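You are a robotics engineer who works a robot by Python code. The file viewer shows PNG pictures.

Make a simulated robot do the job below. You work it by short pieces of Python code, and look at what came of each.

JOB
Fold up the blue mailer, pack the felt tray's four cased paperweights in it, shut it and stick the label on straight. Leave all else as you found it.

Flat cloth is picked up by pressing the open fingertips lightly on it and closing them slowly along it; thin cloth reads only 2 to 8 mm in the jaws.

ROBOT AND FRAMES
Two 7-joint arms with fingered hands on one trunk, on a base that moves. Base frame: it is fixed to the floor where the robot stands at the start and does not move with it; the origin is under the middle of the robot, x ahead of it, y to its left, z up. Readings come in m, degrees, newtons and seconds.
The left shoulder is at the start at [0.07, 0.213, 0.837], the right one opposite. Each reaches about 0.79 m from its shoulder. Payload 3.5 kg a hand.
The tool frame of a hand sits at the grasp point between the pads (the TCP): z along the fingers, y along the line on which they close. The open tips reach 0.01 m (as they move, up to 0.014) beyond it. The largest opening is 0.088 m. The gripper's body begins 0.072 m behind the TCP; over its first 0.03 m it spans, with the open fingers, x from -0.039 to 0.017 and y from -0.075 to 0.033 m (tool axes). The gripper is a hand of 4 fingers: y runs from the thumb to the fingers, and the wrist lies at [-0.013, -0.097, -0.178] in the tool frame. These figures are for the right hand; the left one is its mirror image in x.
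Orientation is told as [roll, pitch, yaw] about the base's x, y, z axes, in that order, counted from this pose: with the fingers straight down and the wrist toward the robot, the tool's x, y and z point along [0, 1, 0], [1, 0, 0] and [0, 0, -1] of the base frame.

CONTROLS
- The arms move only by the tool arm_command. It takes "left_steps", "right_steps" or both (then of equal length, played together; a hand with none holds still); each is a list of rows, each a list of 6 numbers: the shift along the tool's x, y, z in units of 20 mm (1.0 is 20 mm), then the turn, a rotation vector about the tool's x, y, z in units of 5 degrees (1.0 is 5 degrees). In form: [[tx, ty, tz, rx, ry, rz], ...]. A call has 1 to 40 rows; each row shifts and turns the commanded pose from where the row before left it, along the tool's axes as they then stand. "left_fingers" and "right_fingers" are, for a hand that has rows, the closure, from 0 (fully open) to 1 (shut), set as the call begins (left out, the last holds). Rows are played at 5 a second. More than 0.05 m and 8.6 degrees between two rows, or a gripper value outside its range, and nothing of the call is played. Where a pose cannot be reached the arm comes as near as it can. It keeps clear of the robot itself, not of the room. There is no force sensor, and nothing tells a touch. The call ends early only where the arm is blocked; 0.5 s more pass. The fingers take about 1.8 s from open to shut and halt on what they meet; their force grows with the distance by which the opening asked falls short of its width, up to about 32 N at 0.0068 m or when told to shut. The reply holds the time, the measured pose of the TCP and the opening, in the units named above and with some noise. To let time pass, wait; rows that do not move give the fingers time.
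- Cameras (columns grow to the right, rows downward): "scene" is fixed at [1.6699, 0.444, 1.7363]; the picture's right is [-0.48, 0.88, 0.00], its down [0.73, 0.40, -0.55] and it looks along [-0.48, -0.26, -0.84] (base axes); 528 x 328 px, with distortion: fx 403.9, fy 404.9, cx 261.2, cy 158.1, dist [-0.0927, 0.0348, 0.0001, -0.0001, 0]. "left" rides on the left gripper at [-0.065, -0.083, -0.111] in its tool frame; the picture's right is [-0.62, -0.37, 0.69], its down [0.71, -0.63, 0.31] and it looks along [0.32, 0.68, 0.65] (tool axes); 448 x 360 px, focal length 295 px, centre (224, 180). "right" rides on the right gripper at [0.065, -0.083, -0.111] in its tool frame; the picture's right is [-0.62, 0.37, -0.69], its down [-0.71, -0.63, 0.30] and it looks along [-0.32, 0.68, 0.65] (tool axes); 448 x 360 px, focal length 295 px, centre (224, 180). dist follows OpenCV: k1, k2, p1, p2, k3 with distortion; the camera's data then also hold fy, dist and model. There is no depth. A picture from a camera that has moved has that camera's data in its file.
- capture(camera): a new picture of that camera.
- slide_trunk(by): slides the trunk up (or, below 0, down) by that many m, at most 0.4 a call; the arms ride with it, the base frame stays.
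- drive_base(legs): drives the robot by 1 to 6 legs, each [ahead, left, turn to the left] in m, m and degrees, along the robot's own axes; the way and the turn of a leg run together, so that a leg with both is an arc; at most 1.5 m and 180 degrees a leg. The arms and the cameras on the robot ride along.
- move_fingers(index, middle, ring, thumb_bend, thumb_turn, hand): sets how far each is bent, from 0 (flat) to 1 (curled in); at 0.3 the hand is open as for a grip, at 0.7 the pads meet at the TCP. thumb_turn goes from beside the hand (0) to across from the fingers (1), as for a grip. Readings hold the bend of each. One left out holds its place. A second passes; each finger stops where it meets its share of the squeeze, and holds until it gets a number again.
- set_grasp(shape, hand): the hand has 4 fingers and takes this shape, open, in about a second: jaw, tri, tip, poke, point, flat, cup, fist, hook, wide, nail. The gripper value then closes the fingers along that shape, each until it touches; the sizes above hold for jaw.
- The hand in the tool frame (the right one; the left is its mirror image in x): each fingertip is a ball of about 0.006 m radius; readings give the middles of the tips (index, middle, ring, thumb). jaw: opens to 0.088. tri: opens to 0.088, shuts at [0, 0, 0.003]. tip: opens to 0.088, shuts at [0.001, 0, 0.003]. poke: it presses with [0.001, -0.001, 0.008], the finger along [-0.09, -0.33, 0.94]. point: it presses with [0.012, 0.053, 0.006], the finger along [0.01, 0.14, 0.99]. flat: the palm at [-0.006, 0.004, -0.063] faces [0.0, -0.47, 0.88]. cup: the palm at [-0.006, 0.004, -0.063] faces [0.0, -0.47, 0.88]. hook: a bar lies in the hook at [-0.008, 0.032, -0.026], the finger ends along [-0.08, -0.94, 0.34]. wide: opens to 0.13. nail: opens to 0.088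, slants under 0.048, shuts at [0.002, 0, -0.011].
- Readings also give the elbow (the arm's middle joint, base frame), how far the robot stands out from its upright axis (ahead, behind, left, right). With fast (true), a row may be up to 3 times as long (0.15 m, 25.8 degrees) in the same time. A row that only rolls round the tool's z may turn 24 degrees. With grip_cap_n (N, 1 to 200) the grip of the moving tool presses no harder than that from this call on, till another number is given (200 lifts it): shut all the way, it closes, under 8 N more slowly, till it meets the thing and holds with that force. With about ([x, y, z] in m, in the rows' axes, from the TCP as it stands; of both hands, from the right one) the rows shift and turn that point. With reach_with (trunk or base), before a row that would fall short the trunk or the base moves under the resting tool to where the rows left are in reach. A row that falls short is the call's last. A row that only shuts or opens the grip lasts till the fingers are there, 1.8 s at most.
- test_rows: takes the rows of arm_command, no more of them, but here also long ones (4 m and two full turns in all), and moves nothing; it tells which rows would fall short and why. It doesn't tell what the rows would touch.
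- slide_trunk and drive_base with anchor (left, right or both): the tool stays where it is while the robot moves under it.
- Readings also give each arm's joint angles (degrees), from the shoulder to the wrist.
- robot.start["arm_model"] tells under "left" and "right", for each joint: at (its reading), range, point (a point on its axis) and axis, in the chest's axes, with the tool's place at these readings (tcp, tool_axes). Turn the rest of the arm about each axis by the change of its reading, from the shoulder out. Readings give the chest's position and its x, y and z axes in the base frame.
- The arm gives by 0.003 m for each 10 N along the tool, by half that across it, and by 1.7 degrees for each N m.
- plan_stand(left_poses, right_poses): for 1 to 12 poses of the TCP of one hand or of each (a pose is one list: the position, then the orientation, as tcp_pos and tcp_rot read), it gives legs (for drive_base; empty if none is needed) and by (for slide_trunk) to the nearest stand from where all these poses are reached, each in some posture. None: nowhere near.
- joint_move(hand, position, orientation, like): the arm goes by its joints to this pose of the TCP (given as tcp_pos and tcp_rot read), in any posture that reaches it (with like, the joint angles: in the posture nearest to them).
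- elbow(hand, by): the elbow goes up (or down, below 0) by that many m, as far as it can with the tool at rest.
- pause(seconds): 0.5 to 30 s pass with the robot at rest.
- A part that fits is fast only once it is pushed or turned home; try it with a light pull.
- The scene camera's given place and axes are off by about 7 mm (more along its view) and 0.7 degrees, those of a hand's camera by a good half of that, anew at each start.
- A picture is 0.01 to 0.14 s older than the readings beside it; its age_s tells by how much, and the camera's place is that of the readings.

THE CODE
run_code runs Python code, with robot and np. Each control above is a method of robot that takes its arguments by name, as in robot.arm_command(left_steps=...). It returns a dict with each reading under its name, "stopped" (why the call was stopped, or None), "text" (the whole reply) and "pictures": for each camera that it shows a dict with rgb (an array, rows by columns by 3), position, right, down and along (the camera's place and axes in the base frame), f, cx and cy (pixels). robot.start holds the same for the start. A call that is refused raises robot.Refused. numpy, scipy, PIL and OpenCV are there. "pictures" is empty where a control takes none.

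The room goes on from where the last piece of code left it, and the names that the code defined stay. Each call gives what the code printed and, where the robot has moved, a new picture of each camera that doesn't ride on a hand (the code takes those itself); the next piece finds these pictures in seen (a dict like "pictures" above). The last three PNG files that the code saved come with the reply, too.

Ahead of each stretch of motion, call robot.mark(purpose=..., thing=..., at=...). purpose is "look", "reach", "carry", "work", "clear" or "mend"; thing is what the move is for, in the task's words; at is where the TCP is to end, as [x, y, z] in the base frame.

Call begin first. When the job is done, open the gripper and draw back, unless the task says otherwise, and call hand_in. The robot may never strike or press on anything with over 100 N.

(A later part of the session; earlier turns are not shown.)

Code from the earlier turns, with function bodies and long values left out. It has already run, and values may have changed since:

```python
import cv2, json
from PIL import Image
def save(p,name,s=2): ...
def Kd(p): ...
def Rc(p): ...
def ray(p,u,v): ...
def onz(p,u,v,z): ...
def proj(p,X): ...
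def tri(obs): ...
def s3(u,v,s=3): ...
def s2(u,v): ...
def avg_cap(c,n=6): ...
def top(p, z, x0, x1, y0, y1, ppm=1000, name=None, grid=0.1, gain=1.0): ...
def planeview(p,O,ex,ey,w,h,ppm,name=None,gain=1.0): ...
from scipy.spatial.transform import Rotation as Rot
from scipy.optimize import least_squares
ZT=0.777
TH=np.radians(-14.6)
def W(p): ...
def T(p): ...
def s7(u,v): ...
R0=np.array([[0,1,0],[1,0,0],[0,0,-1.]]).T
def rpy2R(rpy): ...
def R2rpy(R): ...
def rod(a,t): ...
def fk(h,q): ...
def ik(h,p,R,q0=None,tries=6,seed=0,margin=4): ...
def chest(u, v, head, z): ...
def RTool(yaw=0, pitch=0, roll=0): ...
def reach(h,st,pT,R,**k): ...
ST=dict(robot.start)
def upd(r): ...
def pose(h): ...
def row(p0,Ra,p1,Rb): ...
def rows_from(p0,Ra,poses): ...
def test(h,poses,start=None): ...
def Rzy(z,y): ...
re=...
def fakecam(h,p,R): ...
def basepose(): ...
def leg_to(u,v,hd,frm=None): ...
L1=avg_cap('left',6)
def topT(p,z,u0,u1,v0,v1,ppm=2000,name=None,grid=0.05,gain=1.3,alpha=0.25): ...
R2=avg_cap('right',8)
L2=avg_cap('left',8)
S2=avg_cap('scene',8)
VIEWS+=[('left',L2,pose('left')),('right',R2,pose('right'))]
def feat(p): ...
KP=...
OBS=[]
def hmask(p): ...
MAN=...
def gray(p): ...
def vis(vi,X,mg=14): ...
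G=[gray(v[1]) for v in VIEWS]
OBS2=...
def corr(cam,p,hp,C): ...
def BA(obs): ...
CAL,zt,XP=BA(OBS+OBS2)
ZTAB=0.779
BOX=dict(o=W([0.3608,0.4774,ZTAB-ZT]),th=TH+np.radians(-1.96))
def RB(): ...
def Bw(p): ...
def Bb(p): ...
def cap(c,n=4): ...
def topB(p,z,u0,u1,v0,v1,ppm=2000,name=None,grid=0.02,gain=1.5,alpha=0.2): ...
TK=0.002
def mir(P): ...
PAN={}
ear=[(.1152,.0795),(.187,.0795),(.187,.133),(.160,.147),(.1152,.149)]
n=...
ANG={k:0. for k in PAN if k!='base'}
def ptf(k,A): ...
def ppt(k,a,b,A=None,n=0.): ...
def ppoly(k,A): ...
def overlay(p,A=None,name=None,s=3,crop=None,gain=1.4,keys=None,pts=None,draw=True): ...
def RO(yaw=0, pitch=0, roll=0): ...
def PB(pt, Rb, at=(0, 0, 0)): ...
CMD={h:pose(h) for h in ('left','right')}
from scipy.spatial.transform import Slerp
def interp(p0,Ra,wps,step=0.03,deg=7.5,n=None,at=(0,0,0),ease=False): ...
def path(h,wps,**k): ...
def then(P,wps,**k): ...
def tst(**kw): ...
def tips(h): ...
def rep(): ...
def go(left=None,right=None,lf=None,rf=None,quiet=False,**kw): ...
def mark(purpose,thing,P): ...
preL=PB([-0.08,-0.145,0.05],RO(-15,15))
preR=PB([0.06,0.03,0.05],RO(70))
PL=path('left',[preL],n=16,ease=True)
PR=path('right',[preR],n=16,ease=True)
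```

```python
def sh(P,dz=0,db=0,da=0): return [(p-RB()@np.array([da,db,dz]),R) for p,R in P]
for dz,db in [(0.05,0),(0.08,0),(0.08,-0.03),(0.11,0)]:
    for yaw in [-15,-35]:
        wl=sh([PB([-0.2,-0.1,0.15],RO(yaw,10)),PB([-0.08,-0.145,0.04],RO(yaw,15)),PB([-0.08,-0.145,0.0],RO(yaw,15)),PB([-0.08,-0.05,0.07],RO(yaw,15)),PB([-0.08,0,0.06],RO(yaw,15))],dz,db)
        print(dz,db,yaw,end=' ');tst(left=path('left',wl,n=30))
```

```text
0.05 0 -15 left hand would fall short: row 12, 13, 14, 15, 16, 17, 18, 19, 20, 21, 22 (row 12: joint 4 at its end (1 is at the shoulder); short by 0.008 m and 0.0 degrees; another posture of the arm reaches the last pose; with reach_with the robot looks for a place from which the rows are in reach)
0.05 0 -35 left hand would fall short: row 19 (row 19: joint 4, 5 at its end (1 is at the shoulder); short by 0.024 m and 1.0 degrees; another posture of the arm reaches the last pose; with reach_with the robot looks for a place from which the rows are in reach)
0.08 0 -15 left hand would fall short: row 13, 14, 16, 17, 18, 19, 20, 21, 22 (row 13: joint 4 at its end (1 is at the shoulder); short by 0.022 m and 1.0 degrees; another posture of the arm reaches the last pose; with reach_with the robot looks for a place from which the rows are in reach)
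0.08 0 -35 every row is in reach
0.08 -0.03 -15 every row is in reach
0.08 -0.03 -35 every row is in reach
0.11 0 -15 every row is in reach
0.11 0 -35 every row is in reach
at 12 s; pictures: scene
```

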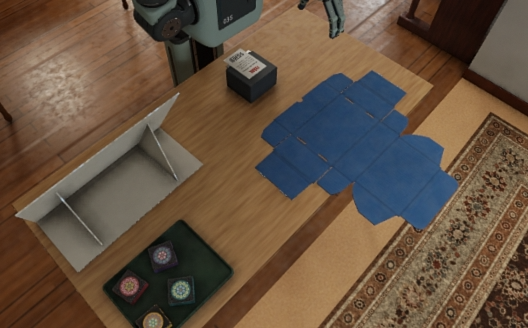

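```python
preL=PB([-0.08,-0.14,0.04],RO(-20,10));preR=PB([0.06,0.03,0.04],RO(70))
mark('reach','blue mailer (front wall)',preL[0])
r=upd(robot.slide_trunk(by=0.10))
r=upd(robot.set_grasp(shape='nail',hand='left'));print(ST['left_fingertips'],ST['left_bend'],ST['left_finger_gap'])
for h in CMD: CMD[h]=pose(h)
PL=path('left',[PB([-0.17,-0.10,0.20],RO(-15,8)),preL],n=18,ease=True);PR=path('right',[preR],n=18,ease=True)
if tst(left=PL,right=PR):
    go(left=PL,right=PR,lf=0.52,rf=0.4)
    L3=cap('left',6);R3=cap('right',6);S3=cap('scene',6)
    overlay(L3,name='a.png',pts=list(Bw(tips('left'))));overlay(R3,name='b.png',pts=list(Bw(tips('left')))+list(Bw(tips('right'))));overlay(S3,name='c.png',s=5,crop=(200,0,480,240),pts=list(Bw(tips('left')))+list(Bw(tips('right'))))
```

```text
[[0.0005, 0.0479, 0.0016], [0.0069, -0.0033, -0.0384], [0.0207, -0.0065, -0.0438], [0.0002, -0.0498, 0.0018]] [0.31, 0.92, 0.93, 0.33, 0.97] 0.0861
left hand would fall short: row 10, 11, 12, 13, 14, 15, 16, 17, 18 (row 10: the arm would meet the robot's body; short by 0.026 m and 1.0 degrees; another posture of the arm reaches the last pose; with reach_with the robot looks for a place from which the rows are in reach)
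at 15 s; pictures: scene
```

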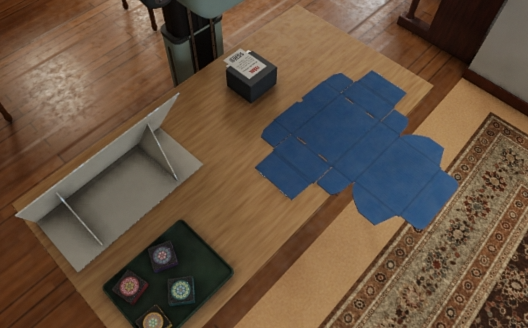

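```python
endL=[preL,PB([-0.08,-0.14,0.0],RO(-20,10)),PB([-0.08,-0.05,0.07],RO(-20,10)),PB([-0.08,0,0.06],RO(-20,10))]
for via in [([-0.28,-0.07,0.2],RO(-15,8)),([-0.25,-0.05,0.15],RO(-30,8)),([-0.2,-0.02,0.15],RO(-10,20)),([-0.22,-0.08,0.12],RO(-20,10)),([-0.2,-0.1,0.25],RO(-15,25))]:
    print(via[0],end=' ');tst(left=path('left',[PB(*via)]+endL,n=32))
def chestT():
    c=np.array(ST['chest position']);A=np.array(ST['chest axes']).T;u,s,vt=np.linalg.svd(A);return c,u@vt
def postures(h,P,n=40,cs=None):
    c,A=cs or chestT();out=[]
    for s in range(n):
        e,q=ik(h,A.T@(P[0]-c),A.T@P[1],tries=1,seed=s,margin=2)
        if e<1e-3: out.append((Bb(c+A@fk(h,q)[2][3]),q))
    out.sort(key=lambda x:x[0][2]);return out
for e,q in postures('left',preL)[::2]: print(e.round(2),q.round(0))
print()
for e,q in postures('right',preR)[::2]: print(e.round(2),q.round(0))
```

```text
[-0.28, -0.07, 0.2] every row is in reach
[-0.25, -0.05, 0.15] every row is in reach
[-0.2, -0.02, 0.15] every row is in reach
[-0.22, -0.08, 0.12] every row is in reach
[-0.2, -0.1, 0.25] left hand would fall short: row 9, 10, 11, 12, 13, 14, 15, 16, 17, 18, 19, 20, 21, 22, 23 (row 9: joint 4 at its end (1 is at the shoulder); short by 0.005 m and 0.0 degrees; another posture of the arm reaches the last pose; with reach_with the robot looks for a place from which the rows are in reach)
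[-0.36 -0.44  0.19] [ 168.  134.  -33.  137.    2.   58. -139.]
[-0.4  -0.39  0.23] [   8.   58.  121.  137.  -11.   58. -131.]
[-0.4  -0.37  0.24] [  13.   59.  114.  137.  -14.   58. -130.]
[-0.4 -0.3  0.3] [  53.   60.   67.  136.  -31.   59. -122.]
[-0.36 -0.21  0.35] [  82.   46.   28.  136.  -48.   60. -112.]
[-0.36 -0.21  0.36] [  83.   44.   26.  136.  -50.   60. -112.]
[-0.34 -0.19  0.37] [  87.   39.   20.  136.  -54.   61. -109.]
[-0.24 -0.14  0.4 ] [  93.   15.   -1.  135.  -77.   64. -100.]
[-0.2  -0.13  0.4 ] [ 94.   8.  -7. 135. -82.  65. -97.]

[ 0.33 -0.18  0.25] [  54.   16.  128.   69.   65.   19. -134.]
[ 0.35 -0.16  0.33] [  74.   22.   88.   75.   43.   -1. -112.]
[ 0.35 -0.15  0.35] [  80.   22.   76.   77.   35.   -5. -105.]
[ 0.35 -0.15  0.37] [  84.   21.   68.   78.   29.   -7. -100.]
[ 0.3  -0.13  0.43] [ 99.  10.  35.  80.   0. -12. -77.]
[ 0.29 -0.13  0.44] [100.   8.  32.  80.  -3. -11. -74.]
[ 0.17 -0.15  0.44] [103. -21. -17.  74. -48.   2. -37.]
[ 0.17 -0.15  0.45] [103. -20. -16.  74. -47.   2. -38.]
[ 0.18 -0.15  0.45] [104. -18. -12.  75. -45.  -0. -40.]
at 15 s; pictures: scene
```

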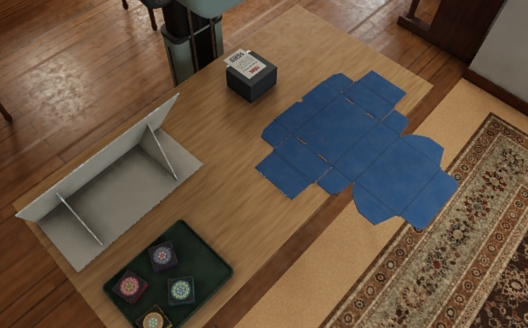

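```python
def smooth(h,ctrl,n,start=None):
    # Bezier through control poses (first = present pose), eased
    C=[start or CMD[h]]+ctrl;out=[]
    for x in np.arange(1,n+1)/n:
        t=x-0.6*np.sin(2*np.pi*x)/(2*np.pi);Q=list(C)
        while len(Q)>1:
            Q=[(Q[i][0]*(1-t)+Q[i+1][0]*t,Q[i][1]@Rot.from_rotvec(t*Rot.from_matrix(Q[i][1].T@Q[i+1][1]).as_rotvec()).as_matrix()) for i in range(len(Q)-1)]
        out.append(Q[0])
    return out
def maxstep(h,P):
    r=np.array(rows_from(*CMD[h],P));return round(np.linalg.norm(r[:,:3],axis=1).max()*0.02,3),round(np.linalg.norm(r[:,3:],axis=1).max()*5,1)
def look(names=('left','right','scene'),n=4,draw=True,A=None,crop=(200,0,480,240),tip=True):
    out={}
    tp=(list(Bw(tips('left')))+list(Bw(tips('right')))) if tip else None
    for c in names:
        p=cap(c,n);out[c]=p
        overlay(p,A,name=c+'.png',s=5 if c=='scene' else 3,crop=crop if c=='scene' else None,pts=tp,draw=draw)
    return out
PL=smooth('left',[PB([-0.27,-0.03,0.10],RO(-20,10)),preL],20);PR=smooth('right',[PB([0.08,0.03,0.2],RO(50)),preR],20)
print(maxstep('left',PL),maxstep('right',PR))
if tst(left=PL+interp(*preL,endL[1:],n=12),right=PR):
    go(left=PL,right=PR,lf=0.52,rf=0.4)
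    V3=look();print(ST['left_fingertips'],ST['right_fingertips'])
```

```text
(np.float64(0.046), np.float64(2.2)) (np.float64(0.043), np.float64(5.9))
every row is in reach
!! None ["left joints allow a turn about the tool's z of: [140.0, 0.0]", "right joints allow a turn about the tool's z of: [120.0, -70.0]"]
left tcp [-0.0807 -0.1376  0.0402] err mm [-0.7  2.4  0.2] deg [-0.2 -0.2  0.1] gap 0.0424 bend [0.59, 0.93, 0.95, 0.38, 1.0] 
   tips [[-71.4, -114.8, 56.2], [-90.8, -144.6, 78.5], [-106.2, -143.2, 84.3], [-89.8, -166.2, 46.9]] q [93.9, 19.9, 1.9, 136.2, -72.2, 63.5, -101.5] elbow [-0.26 -0.14  0.39]
right tcp [0.0585 0.0288 0.042 ] err mm [-1.5 -1.2  2. ] deg [-0.3  0.1 -0. ] gap 0.0527 bend [0.46, 0.46, 0.46, 0.46, 0.99] 
   tips [[26.7, 35.6, 38.5], [30.8, 48.3, 38.8], [34.6, 60.8, 42.4], [89.2, 17.6, 38.9]] q [98.8, 12.0, 39.0, 81.4, 4.1, -11.0, -79.4] elbow [ 0.31 -0.14  0.43]
t 20.1 chest z 1.1848
[[-0.001, 0.0269, -0.0115], [0.007, -0.0033, -0.0395], [0.0219, -0.0062, -0.0459], [-0.0012, -0.0284, -0.0118]] [[0.0045, 0.0322, 0.0035], [-0.0088, 0.0327, 0.0032], [-0.0219, 0.0334, -0.0005], [0.0, -0.0327, 0.0031]]
at 20 s; pictures: scene, left.png, right.png, scene.png
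```

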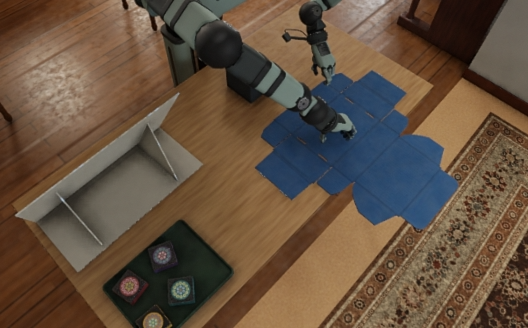

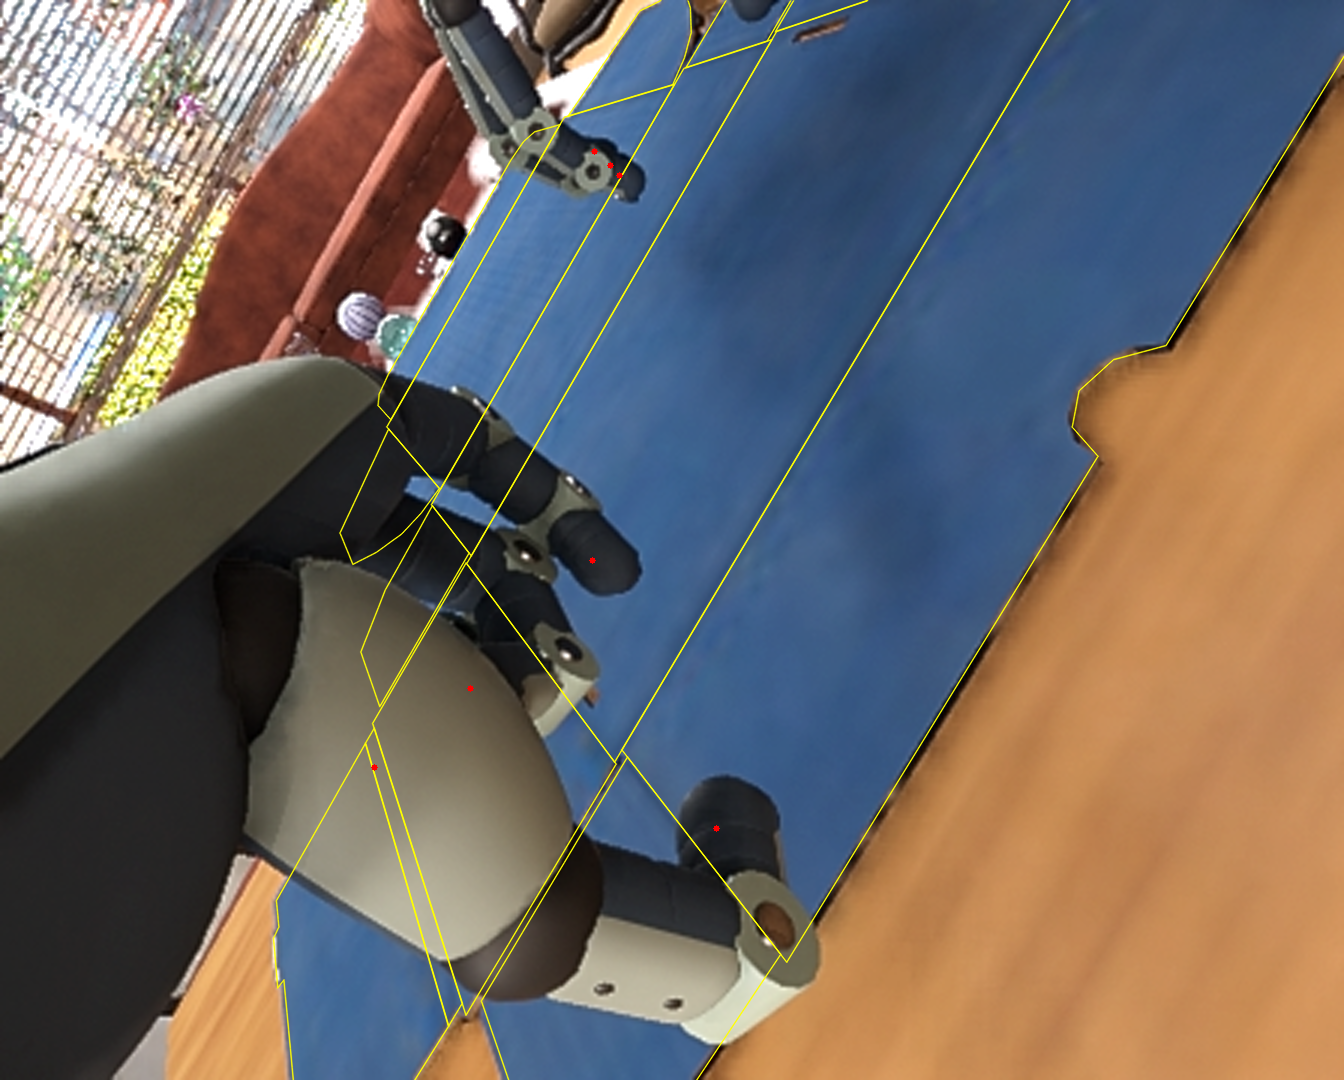

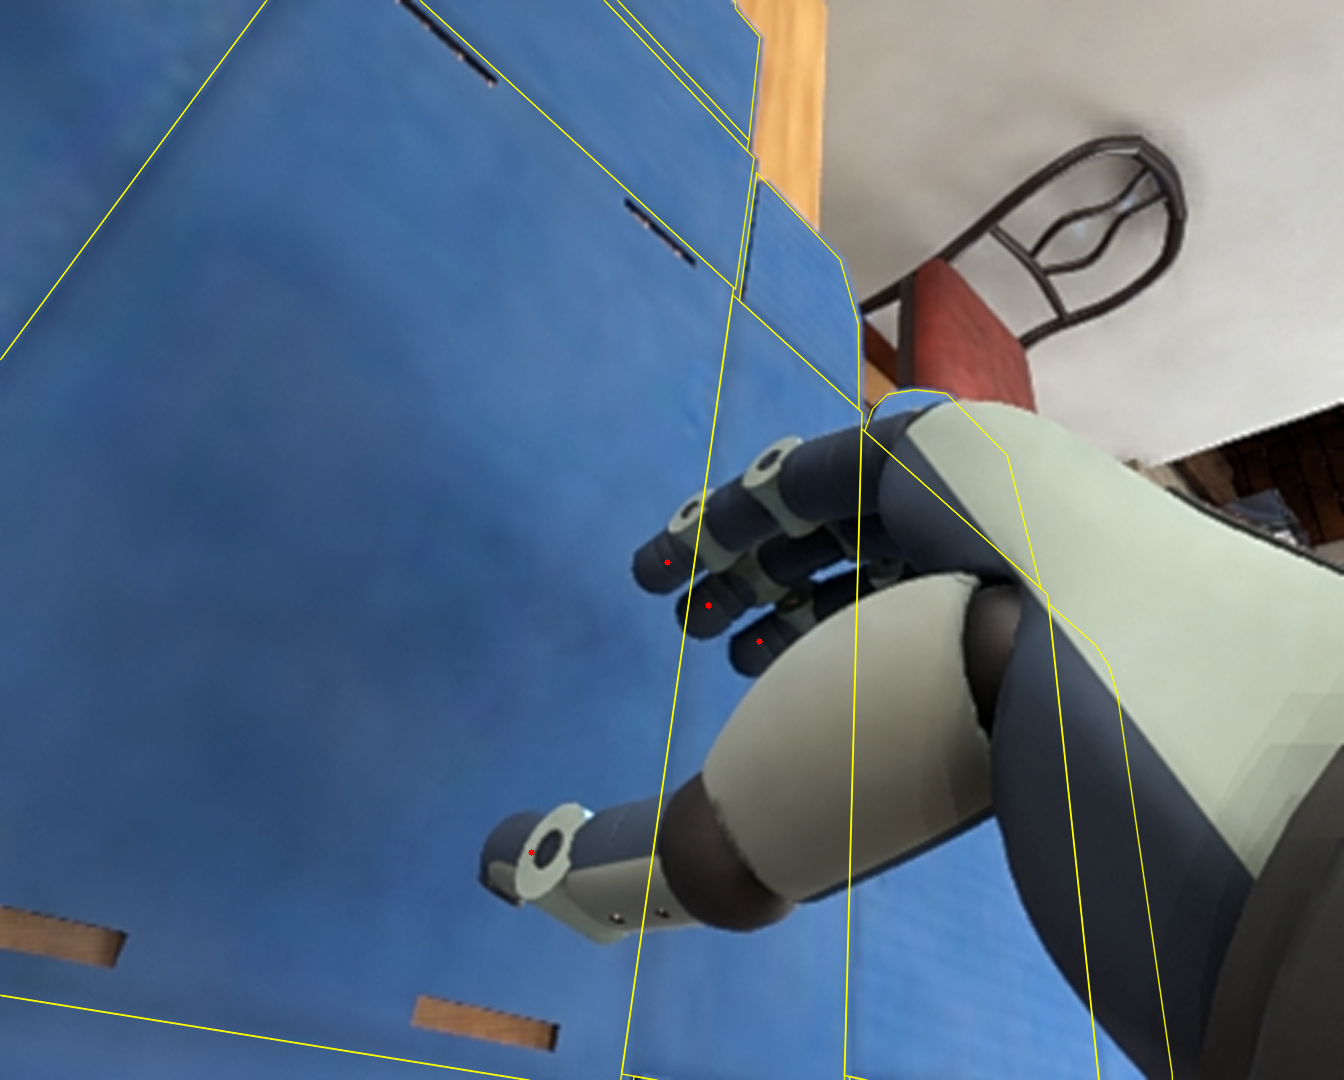

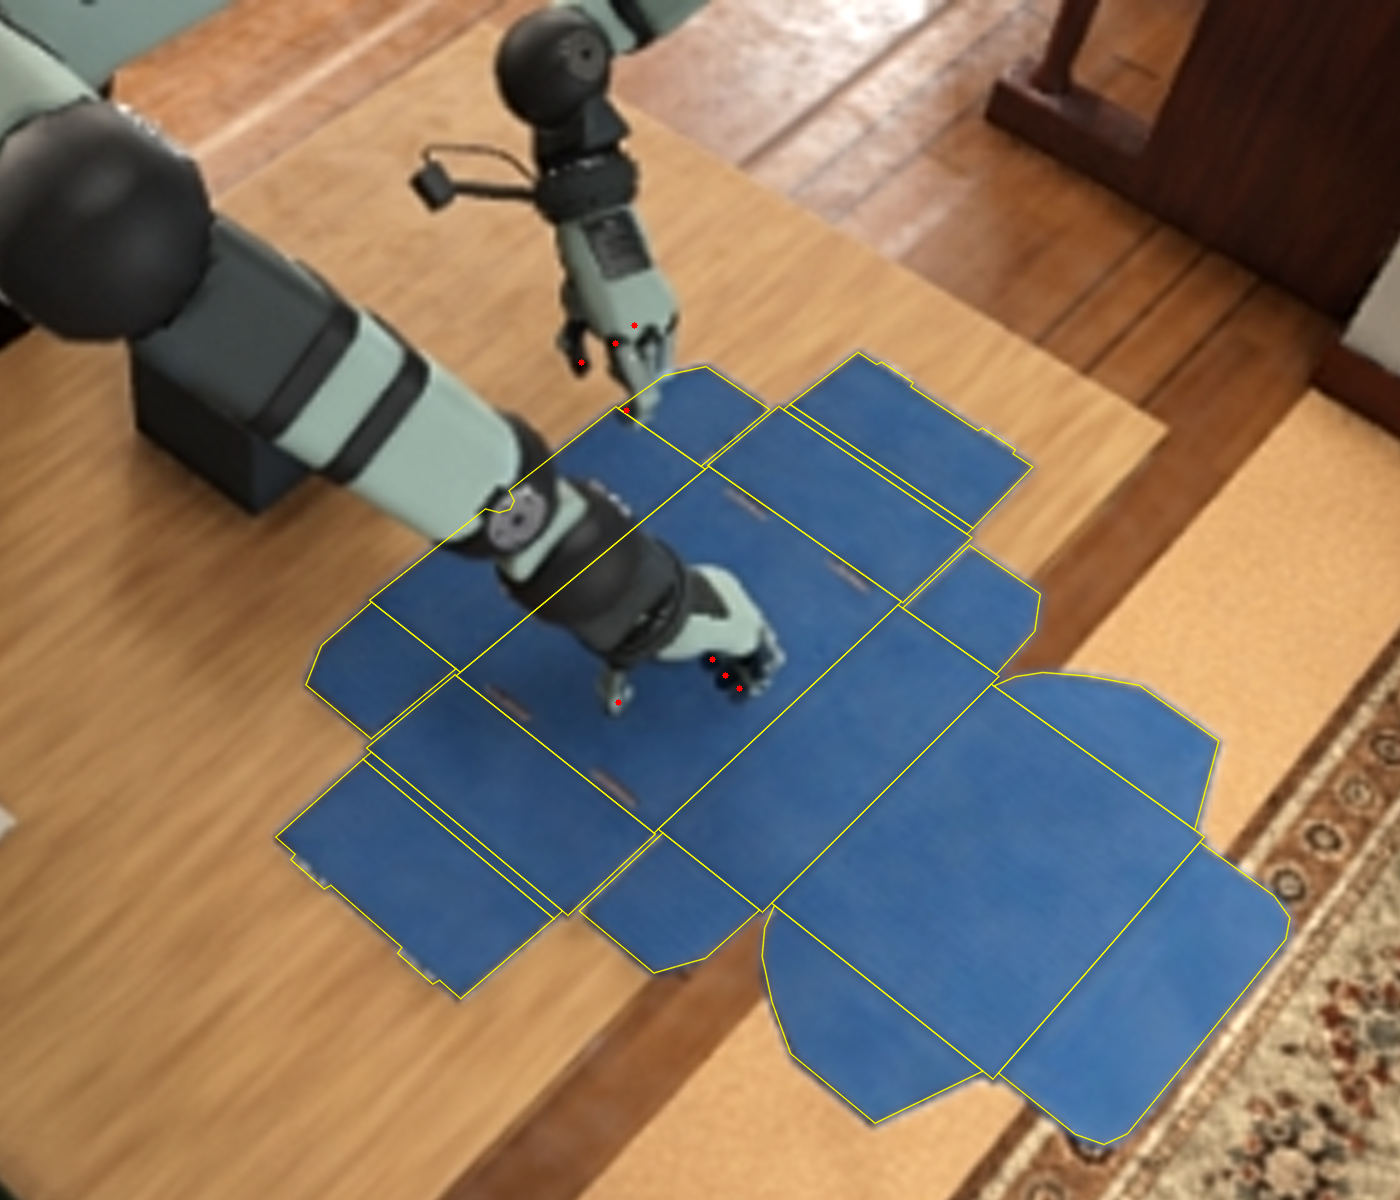

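```python
def onplane(p,u,v,O,n):
    o,r=ray(p,u,v);return o+r*((O-o)@n)/(r@n)
def toolpt(h,p,u,v,x):
    p0,R=pose(h);X=onplane(p,u,v,p0+R[:,0]*x,R[:,0]);return (R.T@(X-p0)*1000).round(1)
pl=V3['left'];pr=V3['right']
print('L thumb IP',toolpt('left',pl,*s3(775,925),-0.008),'tip',toolpt('left',pl,*s3(717,828),-0.001),'end',toolpt('left',pl,*s3(722,777),-0.001),'mcp',toolpt('left',pl,*s3(530,915),0),'ring outer',toolpt('left',pl,*s3(818,960),-0.007))
print('L index DIP',toolpt('left',pl,*s3(575,487),-0.007),'PIP',toolpt('left',pl,*s3(472,398),-0.009),'end',toolpt('left',pl,*s3(632,585),-0.001))
print('R thumb IP',toolpt('right',pr,*s3(548,850),0.007),'mcp',toolpt('right',pr,*s3(730,850),0),'idx DIP',toolpt('right',pr,*s3(690,510),0.011),'PIP',toolpt('right',pr,*s3(770,461),0.012),'end',toolpt('right',pr,*s3(636,580),0.0045))
for nm,uv in [('DIP',(593,173)),('PIP',(535,133)),('end',(637,193)),('nail',(620,197)),('MCP',(455,5))]:
    print('R index from left cam',nm,toolpt('right',pl,*s3(*uv),0.011 if nm[1:]=='IP' else 0.0045))
a=cv2.resize(np.clip(pl['rgb'][0:90,130:240]*2.0,0,255).astype(np.uint8),None,fx=9,fy=9,interpolation=cv2.INTER_CUBIC);Image.fromarray(a).save('a.png')
a=cv2.resize(np.clip(pl['rgb'][240:360,200:330]*2.0,0,255).astype(np.uint8),None,fx=8,fy=8,interpolation=cv2.INTER_CUBIC);Image.fromarray(a).save('b.png')
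planeview(pl,Bw([-0.06,-0.151,-0.01]),RB()[:,0],[0,0,1],0.1,0.02,12000,'c.png',2.0)
```

```text
L thumb IP [ -8.  -46.5 -19.4] tip [ -1.  -28.1 -11.3] end [ -1.  -18.6  -4.5] mcp [  0.  -41.1 -46.5] ring outer [ -7.  -50.  -12.9]
L index DIP [ -7.   39.1 -15.6] PIP [ -9.   50.6 -36.3] end [-1.  23.9 -3.2]
R thumb IP [  7.  -38.5 -13.1] mcp [ -0.  -35.9 -39.8] idx DIP [11.  37.  -6.1] PIP [ 12.   40.1 -26.3] end [ 4.5 30.3 12. ]
R index from left cam DIP [11.  36.4 -5.8]
R index from left cam PIP [ 11.   37.9 -27. ]
R index from left cam end [ 4.5 33.1 11.6]
R index from left cam nail [ 4.5 37.5  7.8]
R index from left cam MCP [  4.5  24.8 -62.9]
at 20 s; pictures: a.png, b.png, c.png
```

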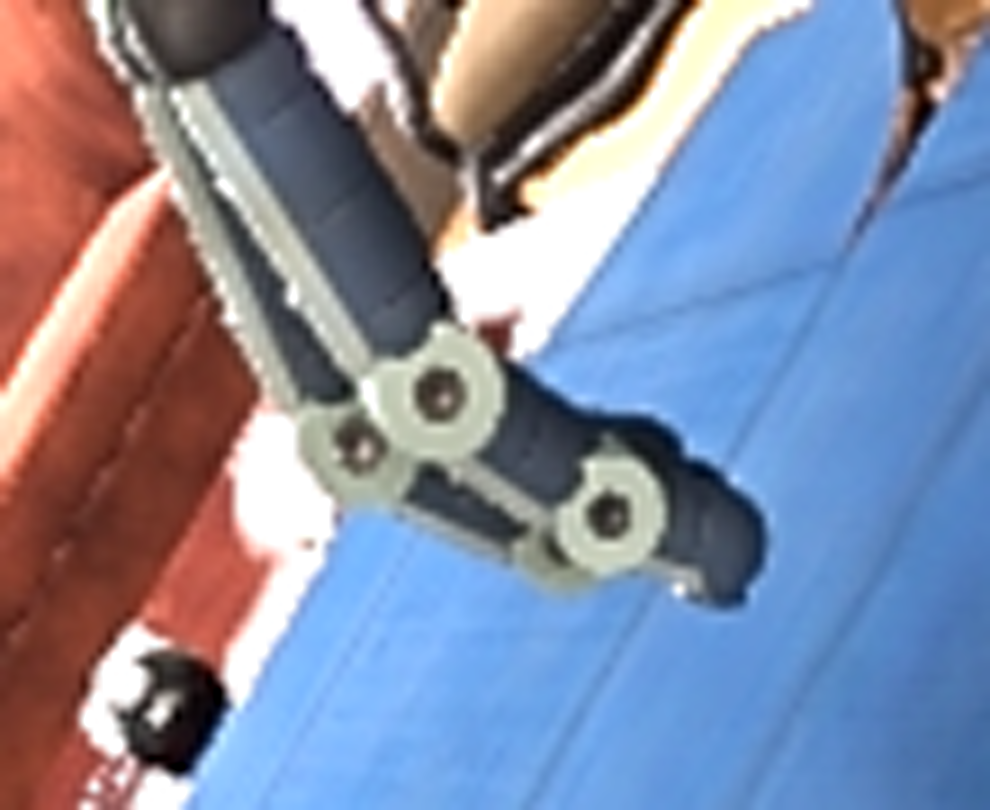

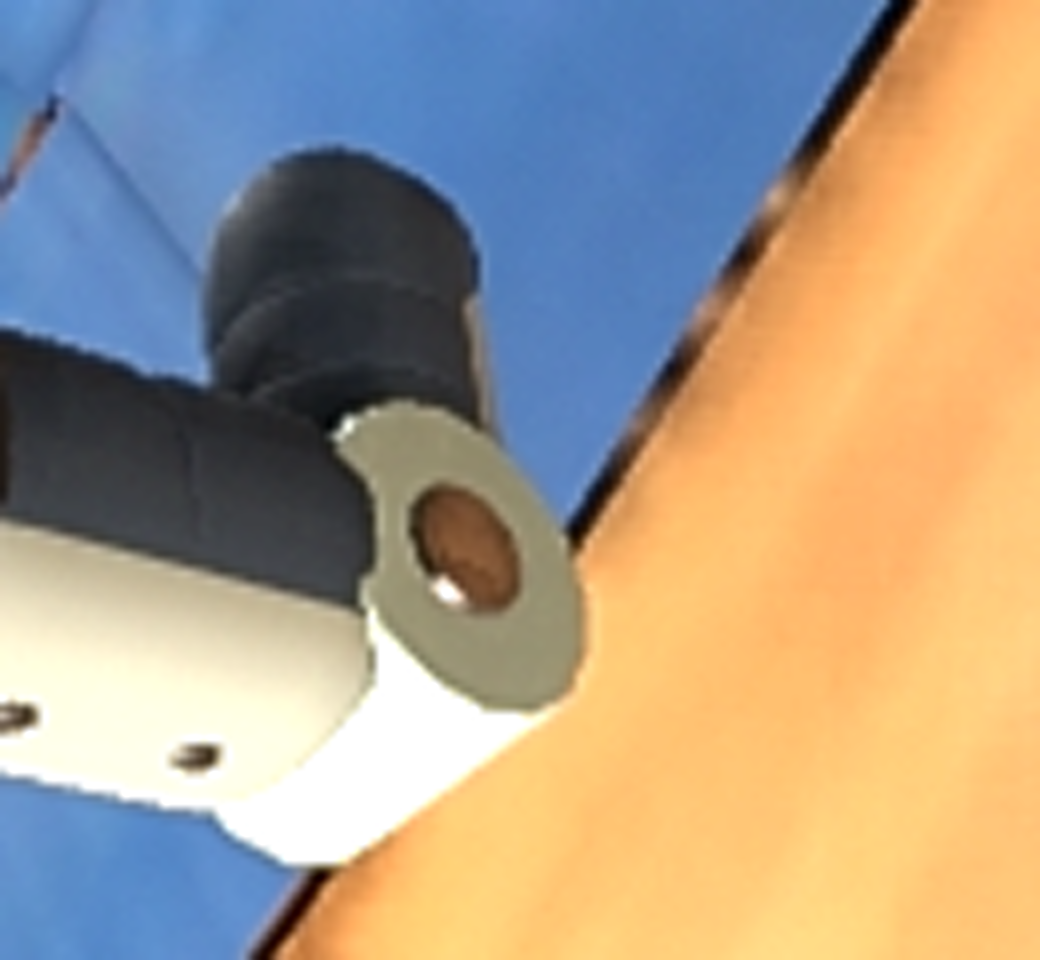

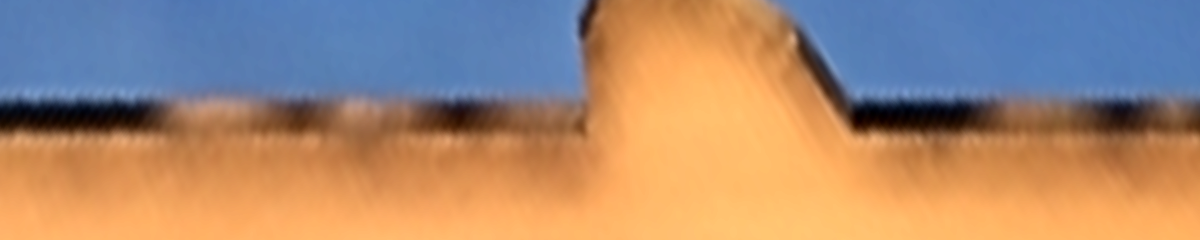

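```python
for i in range(4):
    p=robot.capture(camera='left')['pictures']['left'];print(p['position'],p['along'])
print(robot.capture(camera='left').keys())
print('mid DIP',toolpt('left',pl,*s3(568,650),0.001),'mid PIP',toolpt('left',pl,*s3(525,553),0.001))
Lc=corr('left',L2,None,CAL);hp=VIEWS[5][2]
for x in [-0.006,-0.007,-0.008,-0.009,-0.01]:
    X=onplane(Lc,*s2(535,608),hp[0]+hp[1][:,0]*x,hp[1][:,0]);a=(hp[1].T@(X-hp[0])*1000);b=toolpt('left',pl,*s3(775,925),x)
    print(x,a.round(1),np.linalg.norm(a[1:]-[-49.8,1.8]).round(1),b,np.linalg.norm(b[1:]-[-28.4,-11.8]).round(1))
print(robot.test_rows(left_steps=[[0]*6],right_steps=[[0]*6])['text'])
print(Bw(tips('left')).round(4),Bw(tips('right')).round(4))
```

```text
[0.7859 0.0694 0.9148] [ 0.2049  0.8236 -0.5289]
[0.7859 0.0694 0.9148] [ 0.2049  0.8236 -0.5289]
[0.7859 0.0694 0.9148] [ 0.2049  0.8236 -0.5289]
[0.7859 0.0694 0.9148] [ 0.2049  0.8236 -0.5289]
dict_keys(['stopped', 'text', 'taken', 'pictures'])
mid DIP [  1.    2.9 -24.5] mid PIP [  1.   24.7 -25.7]
-0.006 [ -6.  -42.3  -7.1] 11.6 [ -6.  -45.2 -16.3] 17.4
-0.007 [ -7.  -43.   -8.8] 12.6 [ -7.  -45.8 -17.9] 18.4
-0.008 [ -8.  -43.6 -10.4] 13.7 [ -8.  -46.5 -19.4] 19.6
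-0.009 [ -9.  -44.3 -12.1] 14.9 [ -9.  -47.1 -21. ] 20.8
-0.01 [-10.  -45.  -13.7] 16.3 [-10.  -47.7 -22.5] 22.1
every row is in reach
left fingertips at the last pose, as now bent (base frame): [[0.808, 0.206, 0.835], [0.781, 0.183, 0.858], [0.767, 0.188, 0.864], [0.776, 0.163, 0.827]]
right fingertips at the last pose, as now bent (base frame): [[0.945, 0.324, 0.816], [0.953, 0.335, 0.817], [0.96, 0.347, 0.82], [1.0, 0.289, 0.817]]
[[0.8075 0.2096 0.8352]
 [0.7805 0.1866 0.8575]
 [0.7661 0.1922 0.8633]
 [0.7753 0.1656 0.8259]] [[0.9445 0.3258 0.8175]
 [0.952  0.3367 0.8178]
 [0.9592 0.3477 0.8214]
 [0.9992 0.2907 0.8179]]
at 20 s; pictures: scene
```

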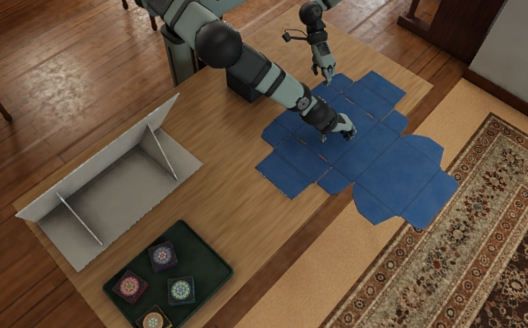

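```python
mark('reach','blue mailer (front wall)',PB([-0.08,-0.14,0.0],RO(-20,4))[0])
r=upd(robot.move_fingers(index=0.93,hand='left'));print(ST['left_fingertips'],ST['left_bend']);rep()
```

```text
[[-0.0038, -0.0087, -0.0336], [0.007, -0.0033, -0.0395], [0.0219, -0.0062, -0.0459], [-0.0012, -0.0284, -0.0118]] [0.9, 0.93, 0.95, 0.38, 1.0]
left tcp [-0.0806 -0.1375  0.0403] err mm [-0.6  2.5  0.3] deg [-0.2 -0.2  0.1] gap 0.0147 bend [0.9, 0.93, 0.95, 0.38, 1.0] 
   tips [[-82.0, -152.3, 71.9], [-90.7, -144.6, 78.6], [-106.1, -143.2, 84.4], [-89.7, -166.2, 47.0]] q [93.9, 19.9, 1.9, 136.2, -72.2, 63.5, -101.4] elbow [-0.26 -0.14  0.39]
right tcp [0.0581 0.0284 0.0423] err mm [-1.9 -1.6  2.3] deg [-0.3  0.1 -0. ] gap 0.0527 bend [0.46, 0.46, 0.46, 0.46, 0.99] 
   tips [[26.3, 35.2, 38.8], [30.4, 47.8, 39.1], [34.2, 60.4, 42.7], [88.8, 17.2, 39.2]] q [98.8, 11.9, 39.0, 81.5, 4.1, -10.9, -79.4] elbow [ 0.31 -0.14  0.43]
t 21.5 chest z 1.1848
at 22 s; pictures: scene
```

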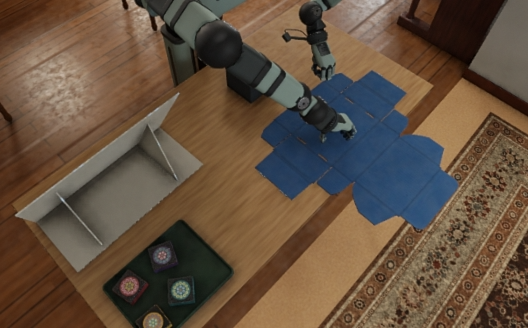

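```python
def sync(*hs):
    for h in hs or ('left','right'): CMD[h]=pose(h)
sync()
TH_L=np.array([-0.0012,-0.0284,-0.0118])
PL=path('left',[PB([-0.085,-0.167,0.0105],RO(-20,4),TH_L)],n=5,ease=True,at=TH_L);PR=path('right',[PB([0.06,0.03,0.0155],RO(70))],n=5,ease=True)
go(left=PL,right=PR)
PL=path('left',[PB([-0.085,-0.167,0.0060],RO(-20,4),TH_L)],n=2,at=TH_L);PR=path('right',[PB([0.06,0.03,0.011],RO(70))],n=2)
go(left=PL,right=PR)
V=look()
```

```text
!! None ["left joints allow a turn about the tool's z of: [140.0, 0.0]", "right joints allow a turn about the tool's z of: [120.0, -60.0]"]
left tcp [-0.0758 -0.1419  0.0006] err mm [ 0.3 -2.7 -0.1] deg [-0.2  0.2 -0.1] gap 0.0155 bend [0.93, 0.93, 0.95, 0.38, 1.0] 
   tips [[-76.8, -156.7, 37.7], [-84.4, -145.0, 39.8], [-99.5, -143.0, 46.0], [-84.7, -169.6, 10.5]] q [98.6, 15.6, 8.3, 130.6, -29.3, 63.2, -59.8] elbow [-0.23 -0.14  0.42]
right tcp [0.0604 0.0304 0.015 ] err mm [ 0.4  0.4 -0.5] deg [ 0.4  0.1 -0.1] gap 0.053 bend [0.46, 0.46, 0.46, 0.46, 0.99] 
   tips [[28.6, 37.3, 11.6], [32.7, 50.0, 12.0], [36.6, 62.5, 15.7], [91.1, 19.2, 11.8]] q [94.7, 10.9, 37.8, 77.9, 1.9, -10.1, -81.0] elbow [ 0.31 -0.14  0.41]
t 23.7 chest z 1.1848
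!! None ["left joints allow a turn about the tool's z of: [140.0, 0.0]", "right joints allow a turn about the tool's z of: [120.0, -60.0]"]
left tcp [-0.0748 -0.1427 -0.0015] err mm [ 1.3 -3.5  2.3] deg [-0.1  0.1 -0.2] gap 0.0157 bend [0.93, 0.93, 0.95, 0.38, 1.0] 
   tips [[-75.9, -157.6, 35.6], [-83.4, -145.9, 37.7], [-98.5, -143.9, 43.9], [-84.1, -168.1, 8.7]] q [97.7, 15.3, 8.2, 129.8, -29.7, 63.2, -59.9] elbow [-0.23 -0.14  0.41]
right tcp [0.0602 0.0306 0.0148] err mm [0.2 0.6 3.8] deg [ 0.5  0.1 -0. ] gap 0.0528 bend [0.46, 0.46, 0.46, 0.46, 0.99] 
   tips [[29.3, 37.3, 11.9], [32.5, 50.0, 11.8], [36.3, 62.6, 15.6], [90.9, 19.4, 11.5]] q [94.5, 10.7, 37.7, 77.4, 1.7, -10.3, -81.1] elbow [ 0.31 -0.14  0.4 ]
t 24.5 chest z 1.1841
at 24 s; pictures: scene, left.png, right.png, scene.png
```

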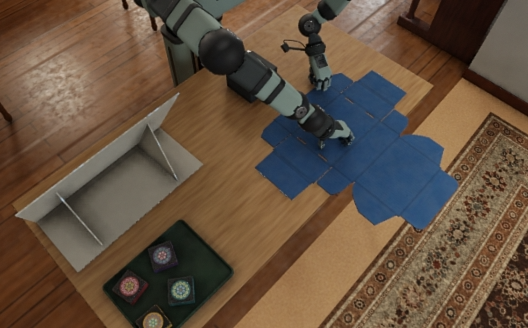

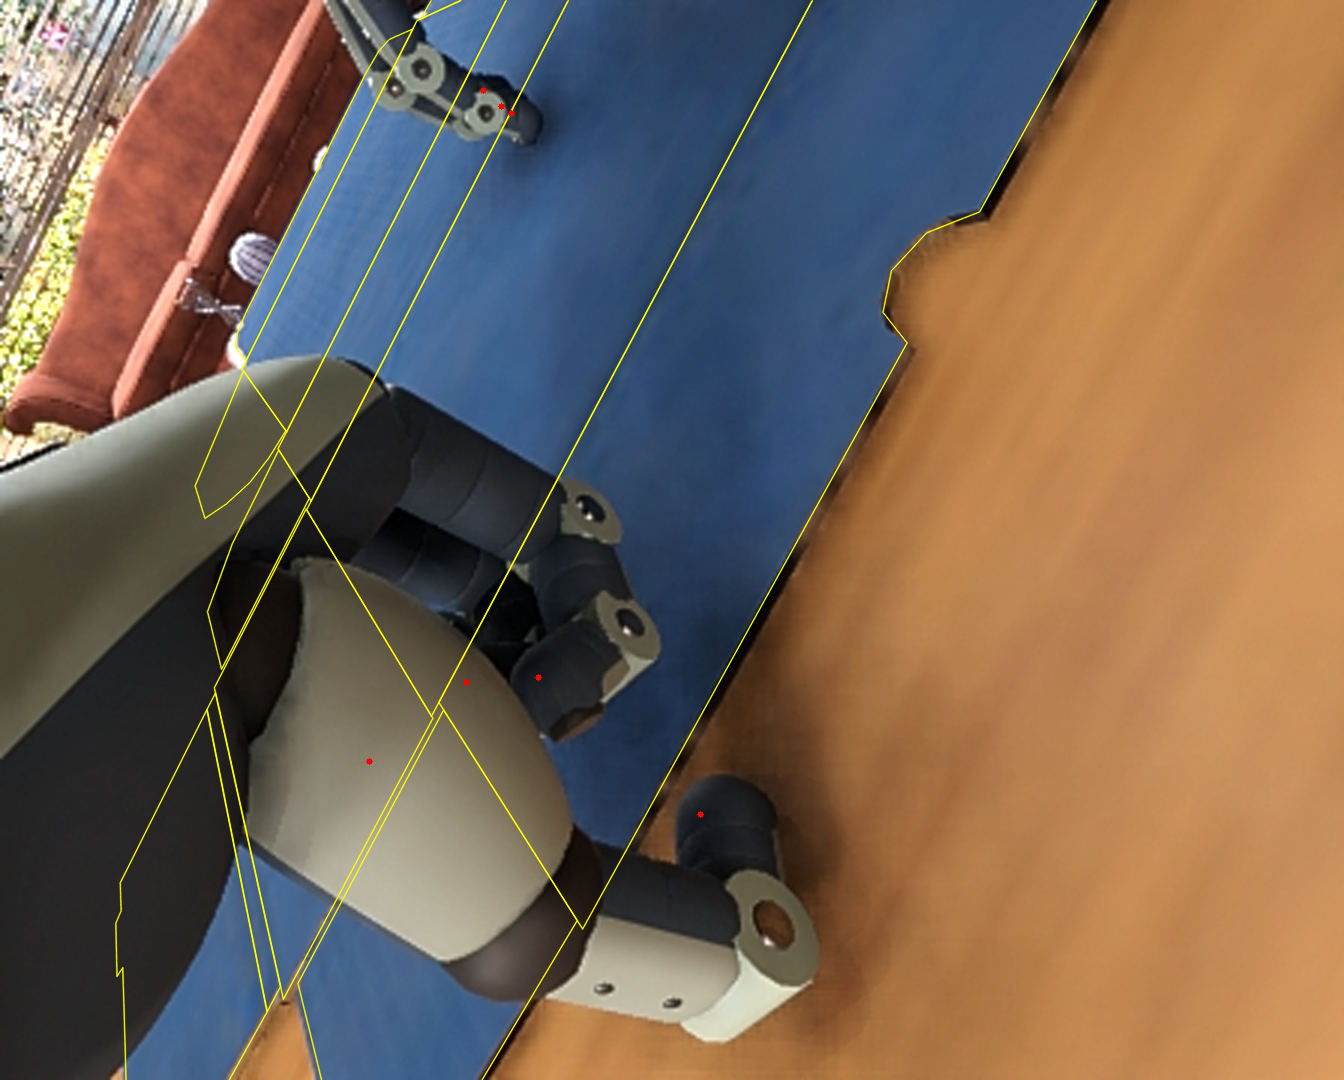

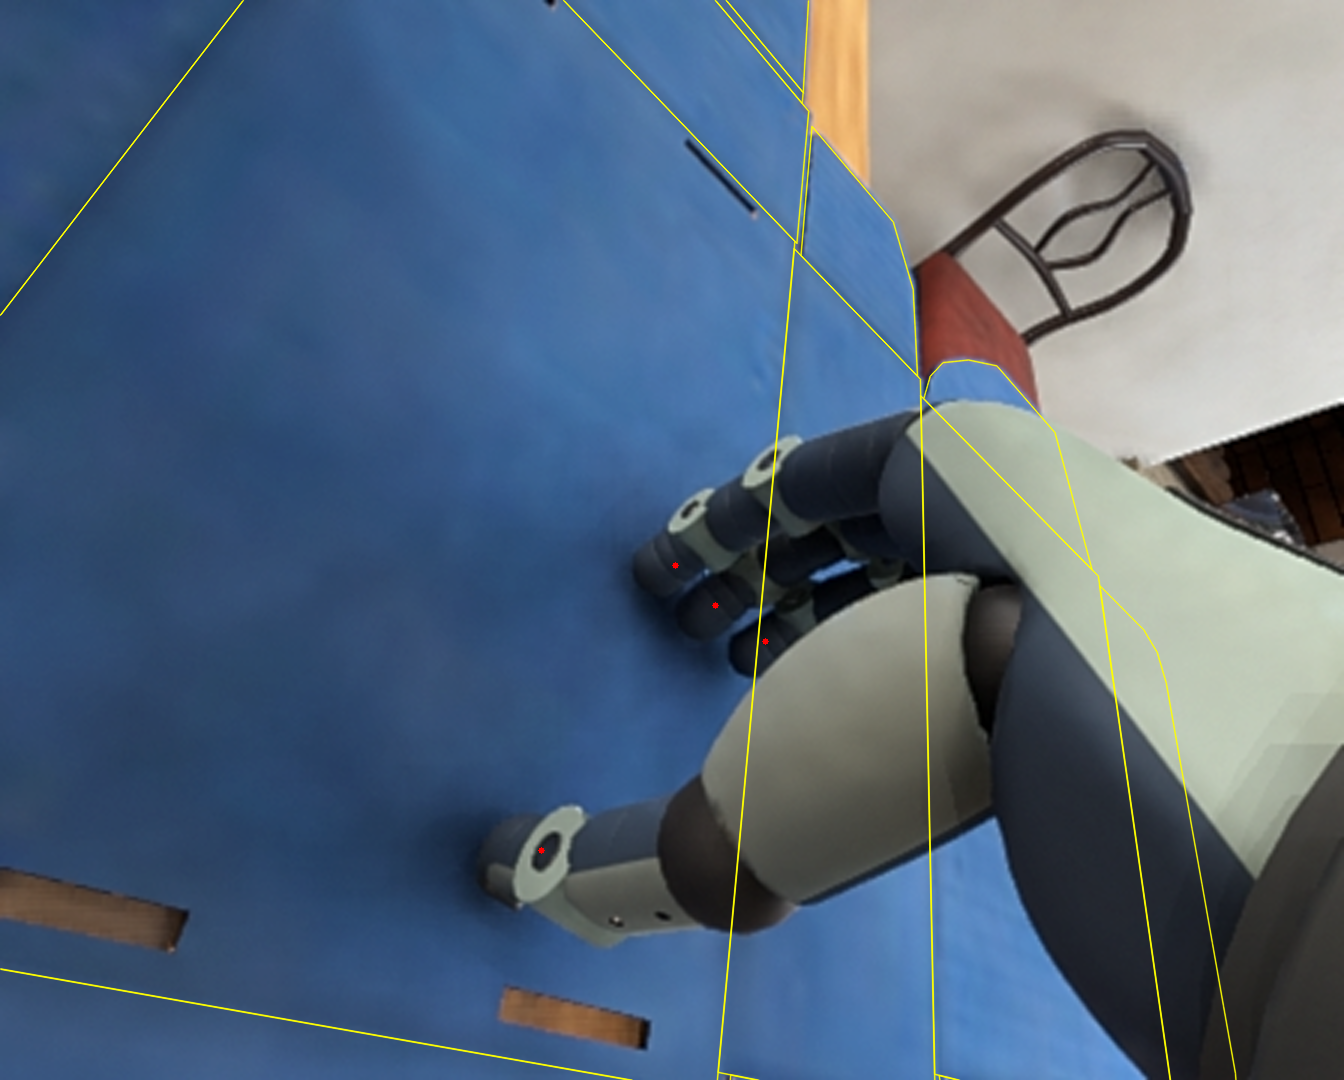

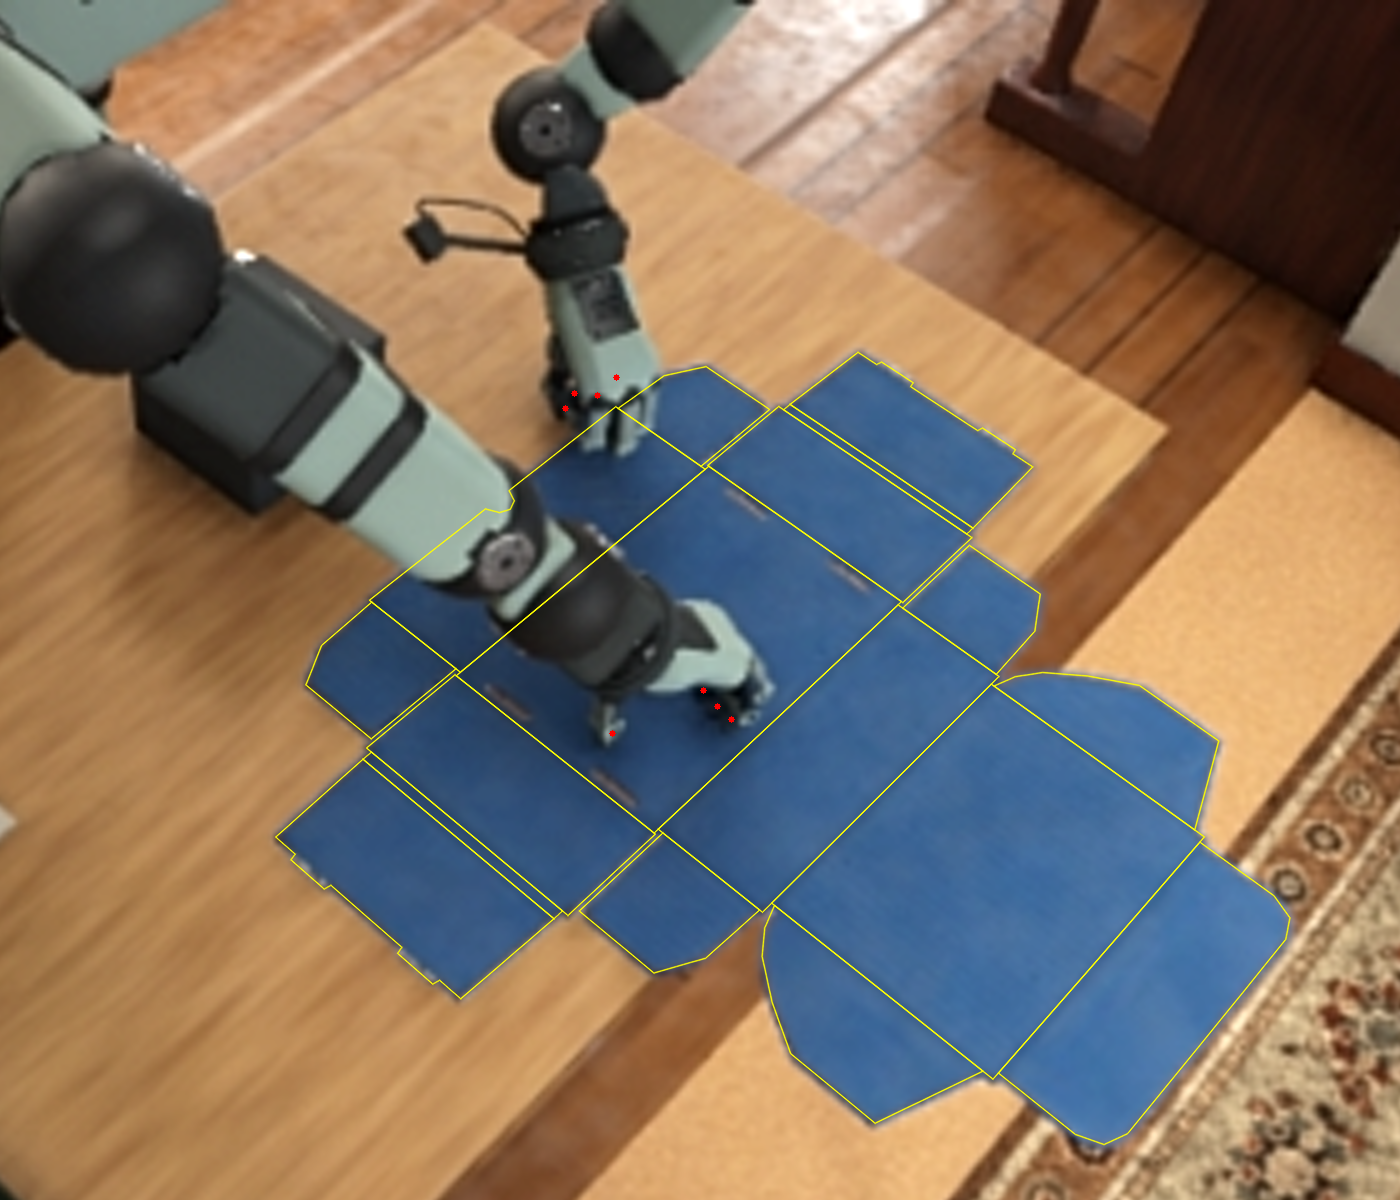

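```python
def rel(h,d,Rb=None,frm=None):
    p,R=frm or CMD[h];return p+RB()@np.array(d,float),(R if Rb is None else RB()@Rb)
mark('work','blue mailer (front wall)',rel('left',[0,0.13,0.05])[0])
PL=path('left',[rel('left',[0.001,0.005,0.001]),rel('left',[0.003,0.018,0.001])],n=6)
go(left=PL)
V=look(('left','scene'),draw=False)
```

```text
!! None ["left joints allow a turn about the tool's z of: [150.0, 0.0]"]
left tcp [-0.0721 -0.1283 -0.0016] err mm [ 1.  -7.2  1.2] deg [-0.3  0.2 -0.2] gap 0.0166 bend [0.93, 0.93, 0.95, 0.38, 1.0] 
   tips [[-73.1, -143.1, 35.6], [-80.6, -131.4, 37.6], [-95.7, -129.3, 43.9], [-81.9, -155.8, 7.7]] q [99.7, 16.4, 12.1, 127.7, -18.7, 60.2, -52.0] elbow [-0.23 -0.14  0.42]
right tcp [0.0599 0.0306 0.0148] err mm [-0.1  0.6  3.8] deg [ 0.7  0.3 -0. ] gap 0.0526 bend [0.45, 0.46, 0.46, 0.46, 1.0] 
   tips [[27.2, 37.0, 12.5], [32.2, 50.1, 12.0], [36.1, 62.6, 15.8], [90.7, 19.4, 11.4]] q [94.4, 10.7, 37.7, 77.3, 1.6, -10.3, -81.1] elbow [ 0.31 -0.14  0.4 ]
t 26.1 chest z 1.1837
at 26 s; pictures: scene, left.png, scene.png
```

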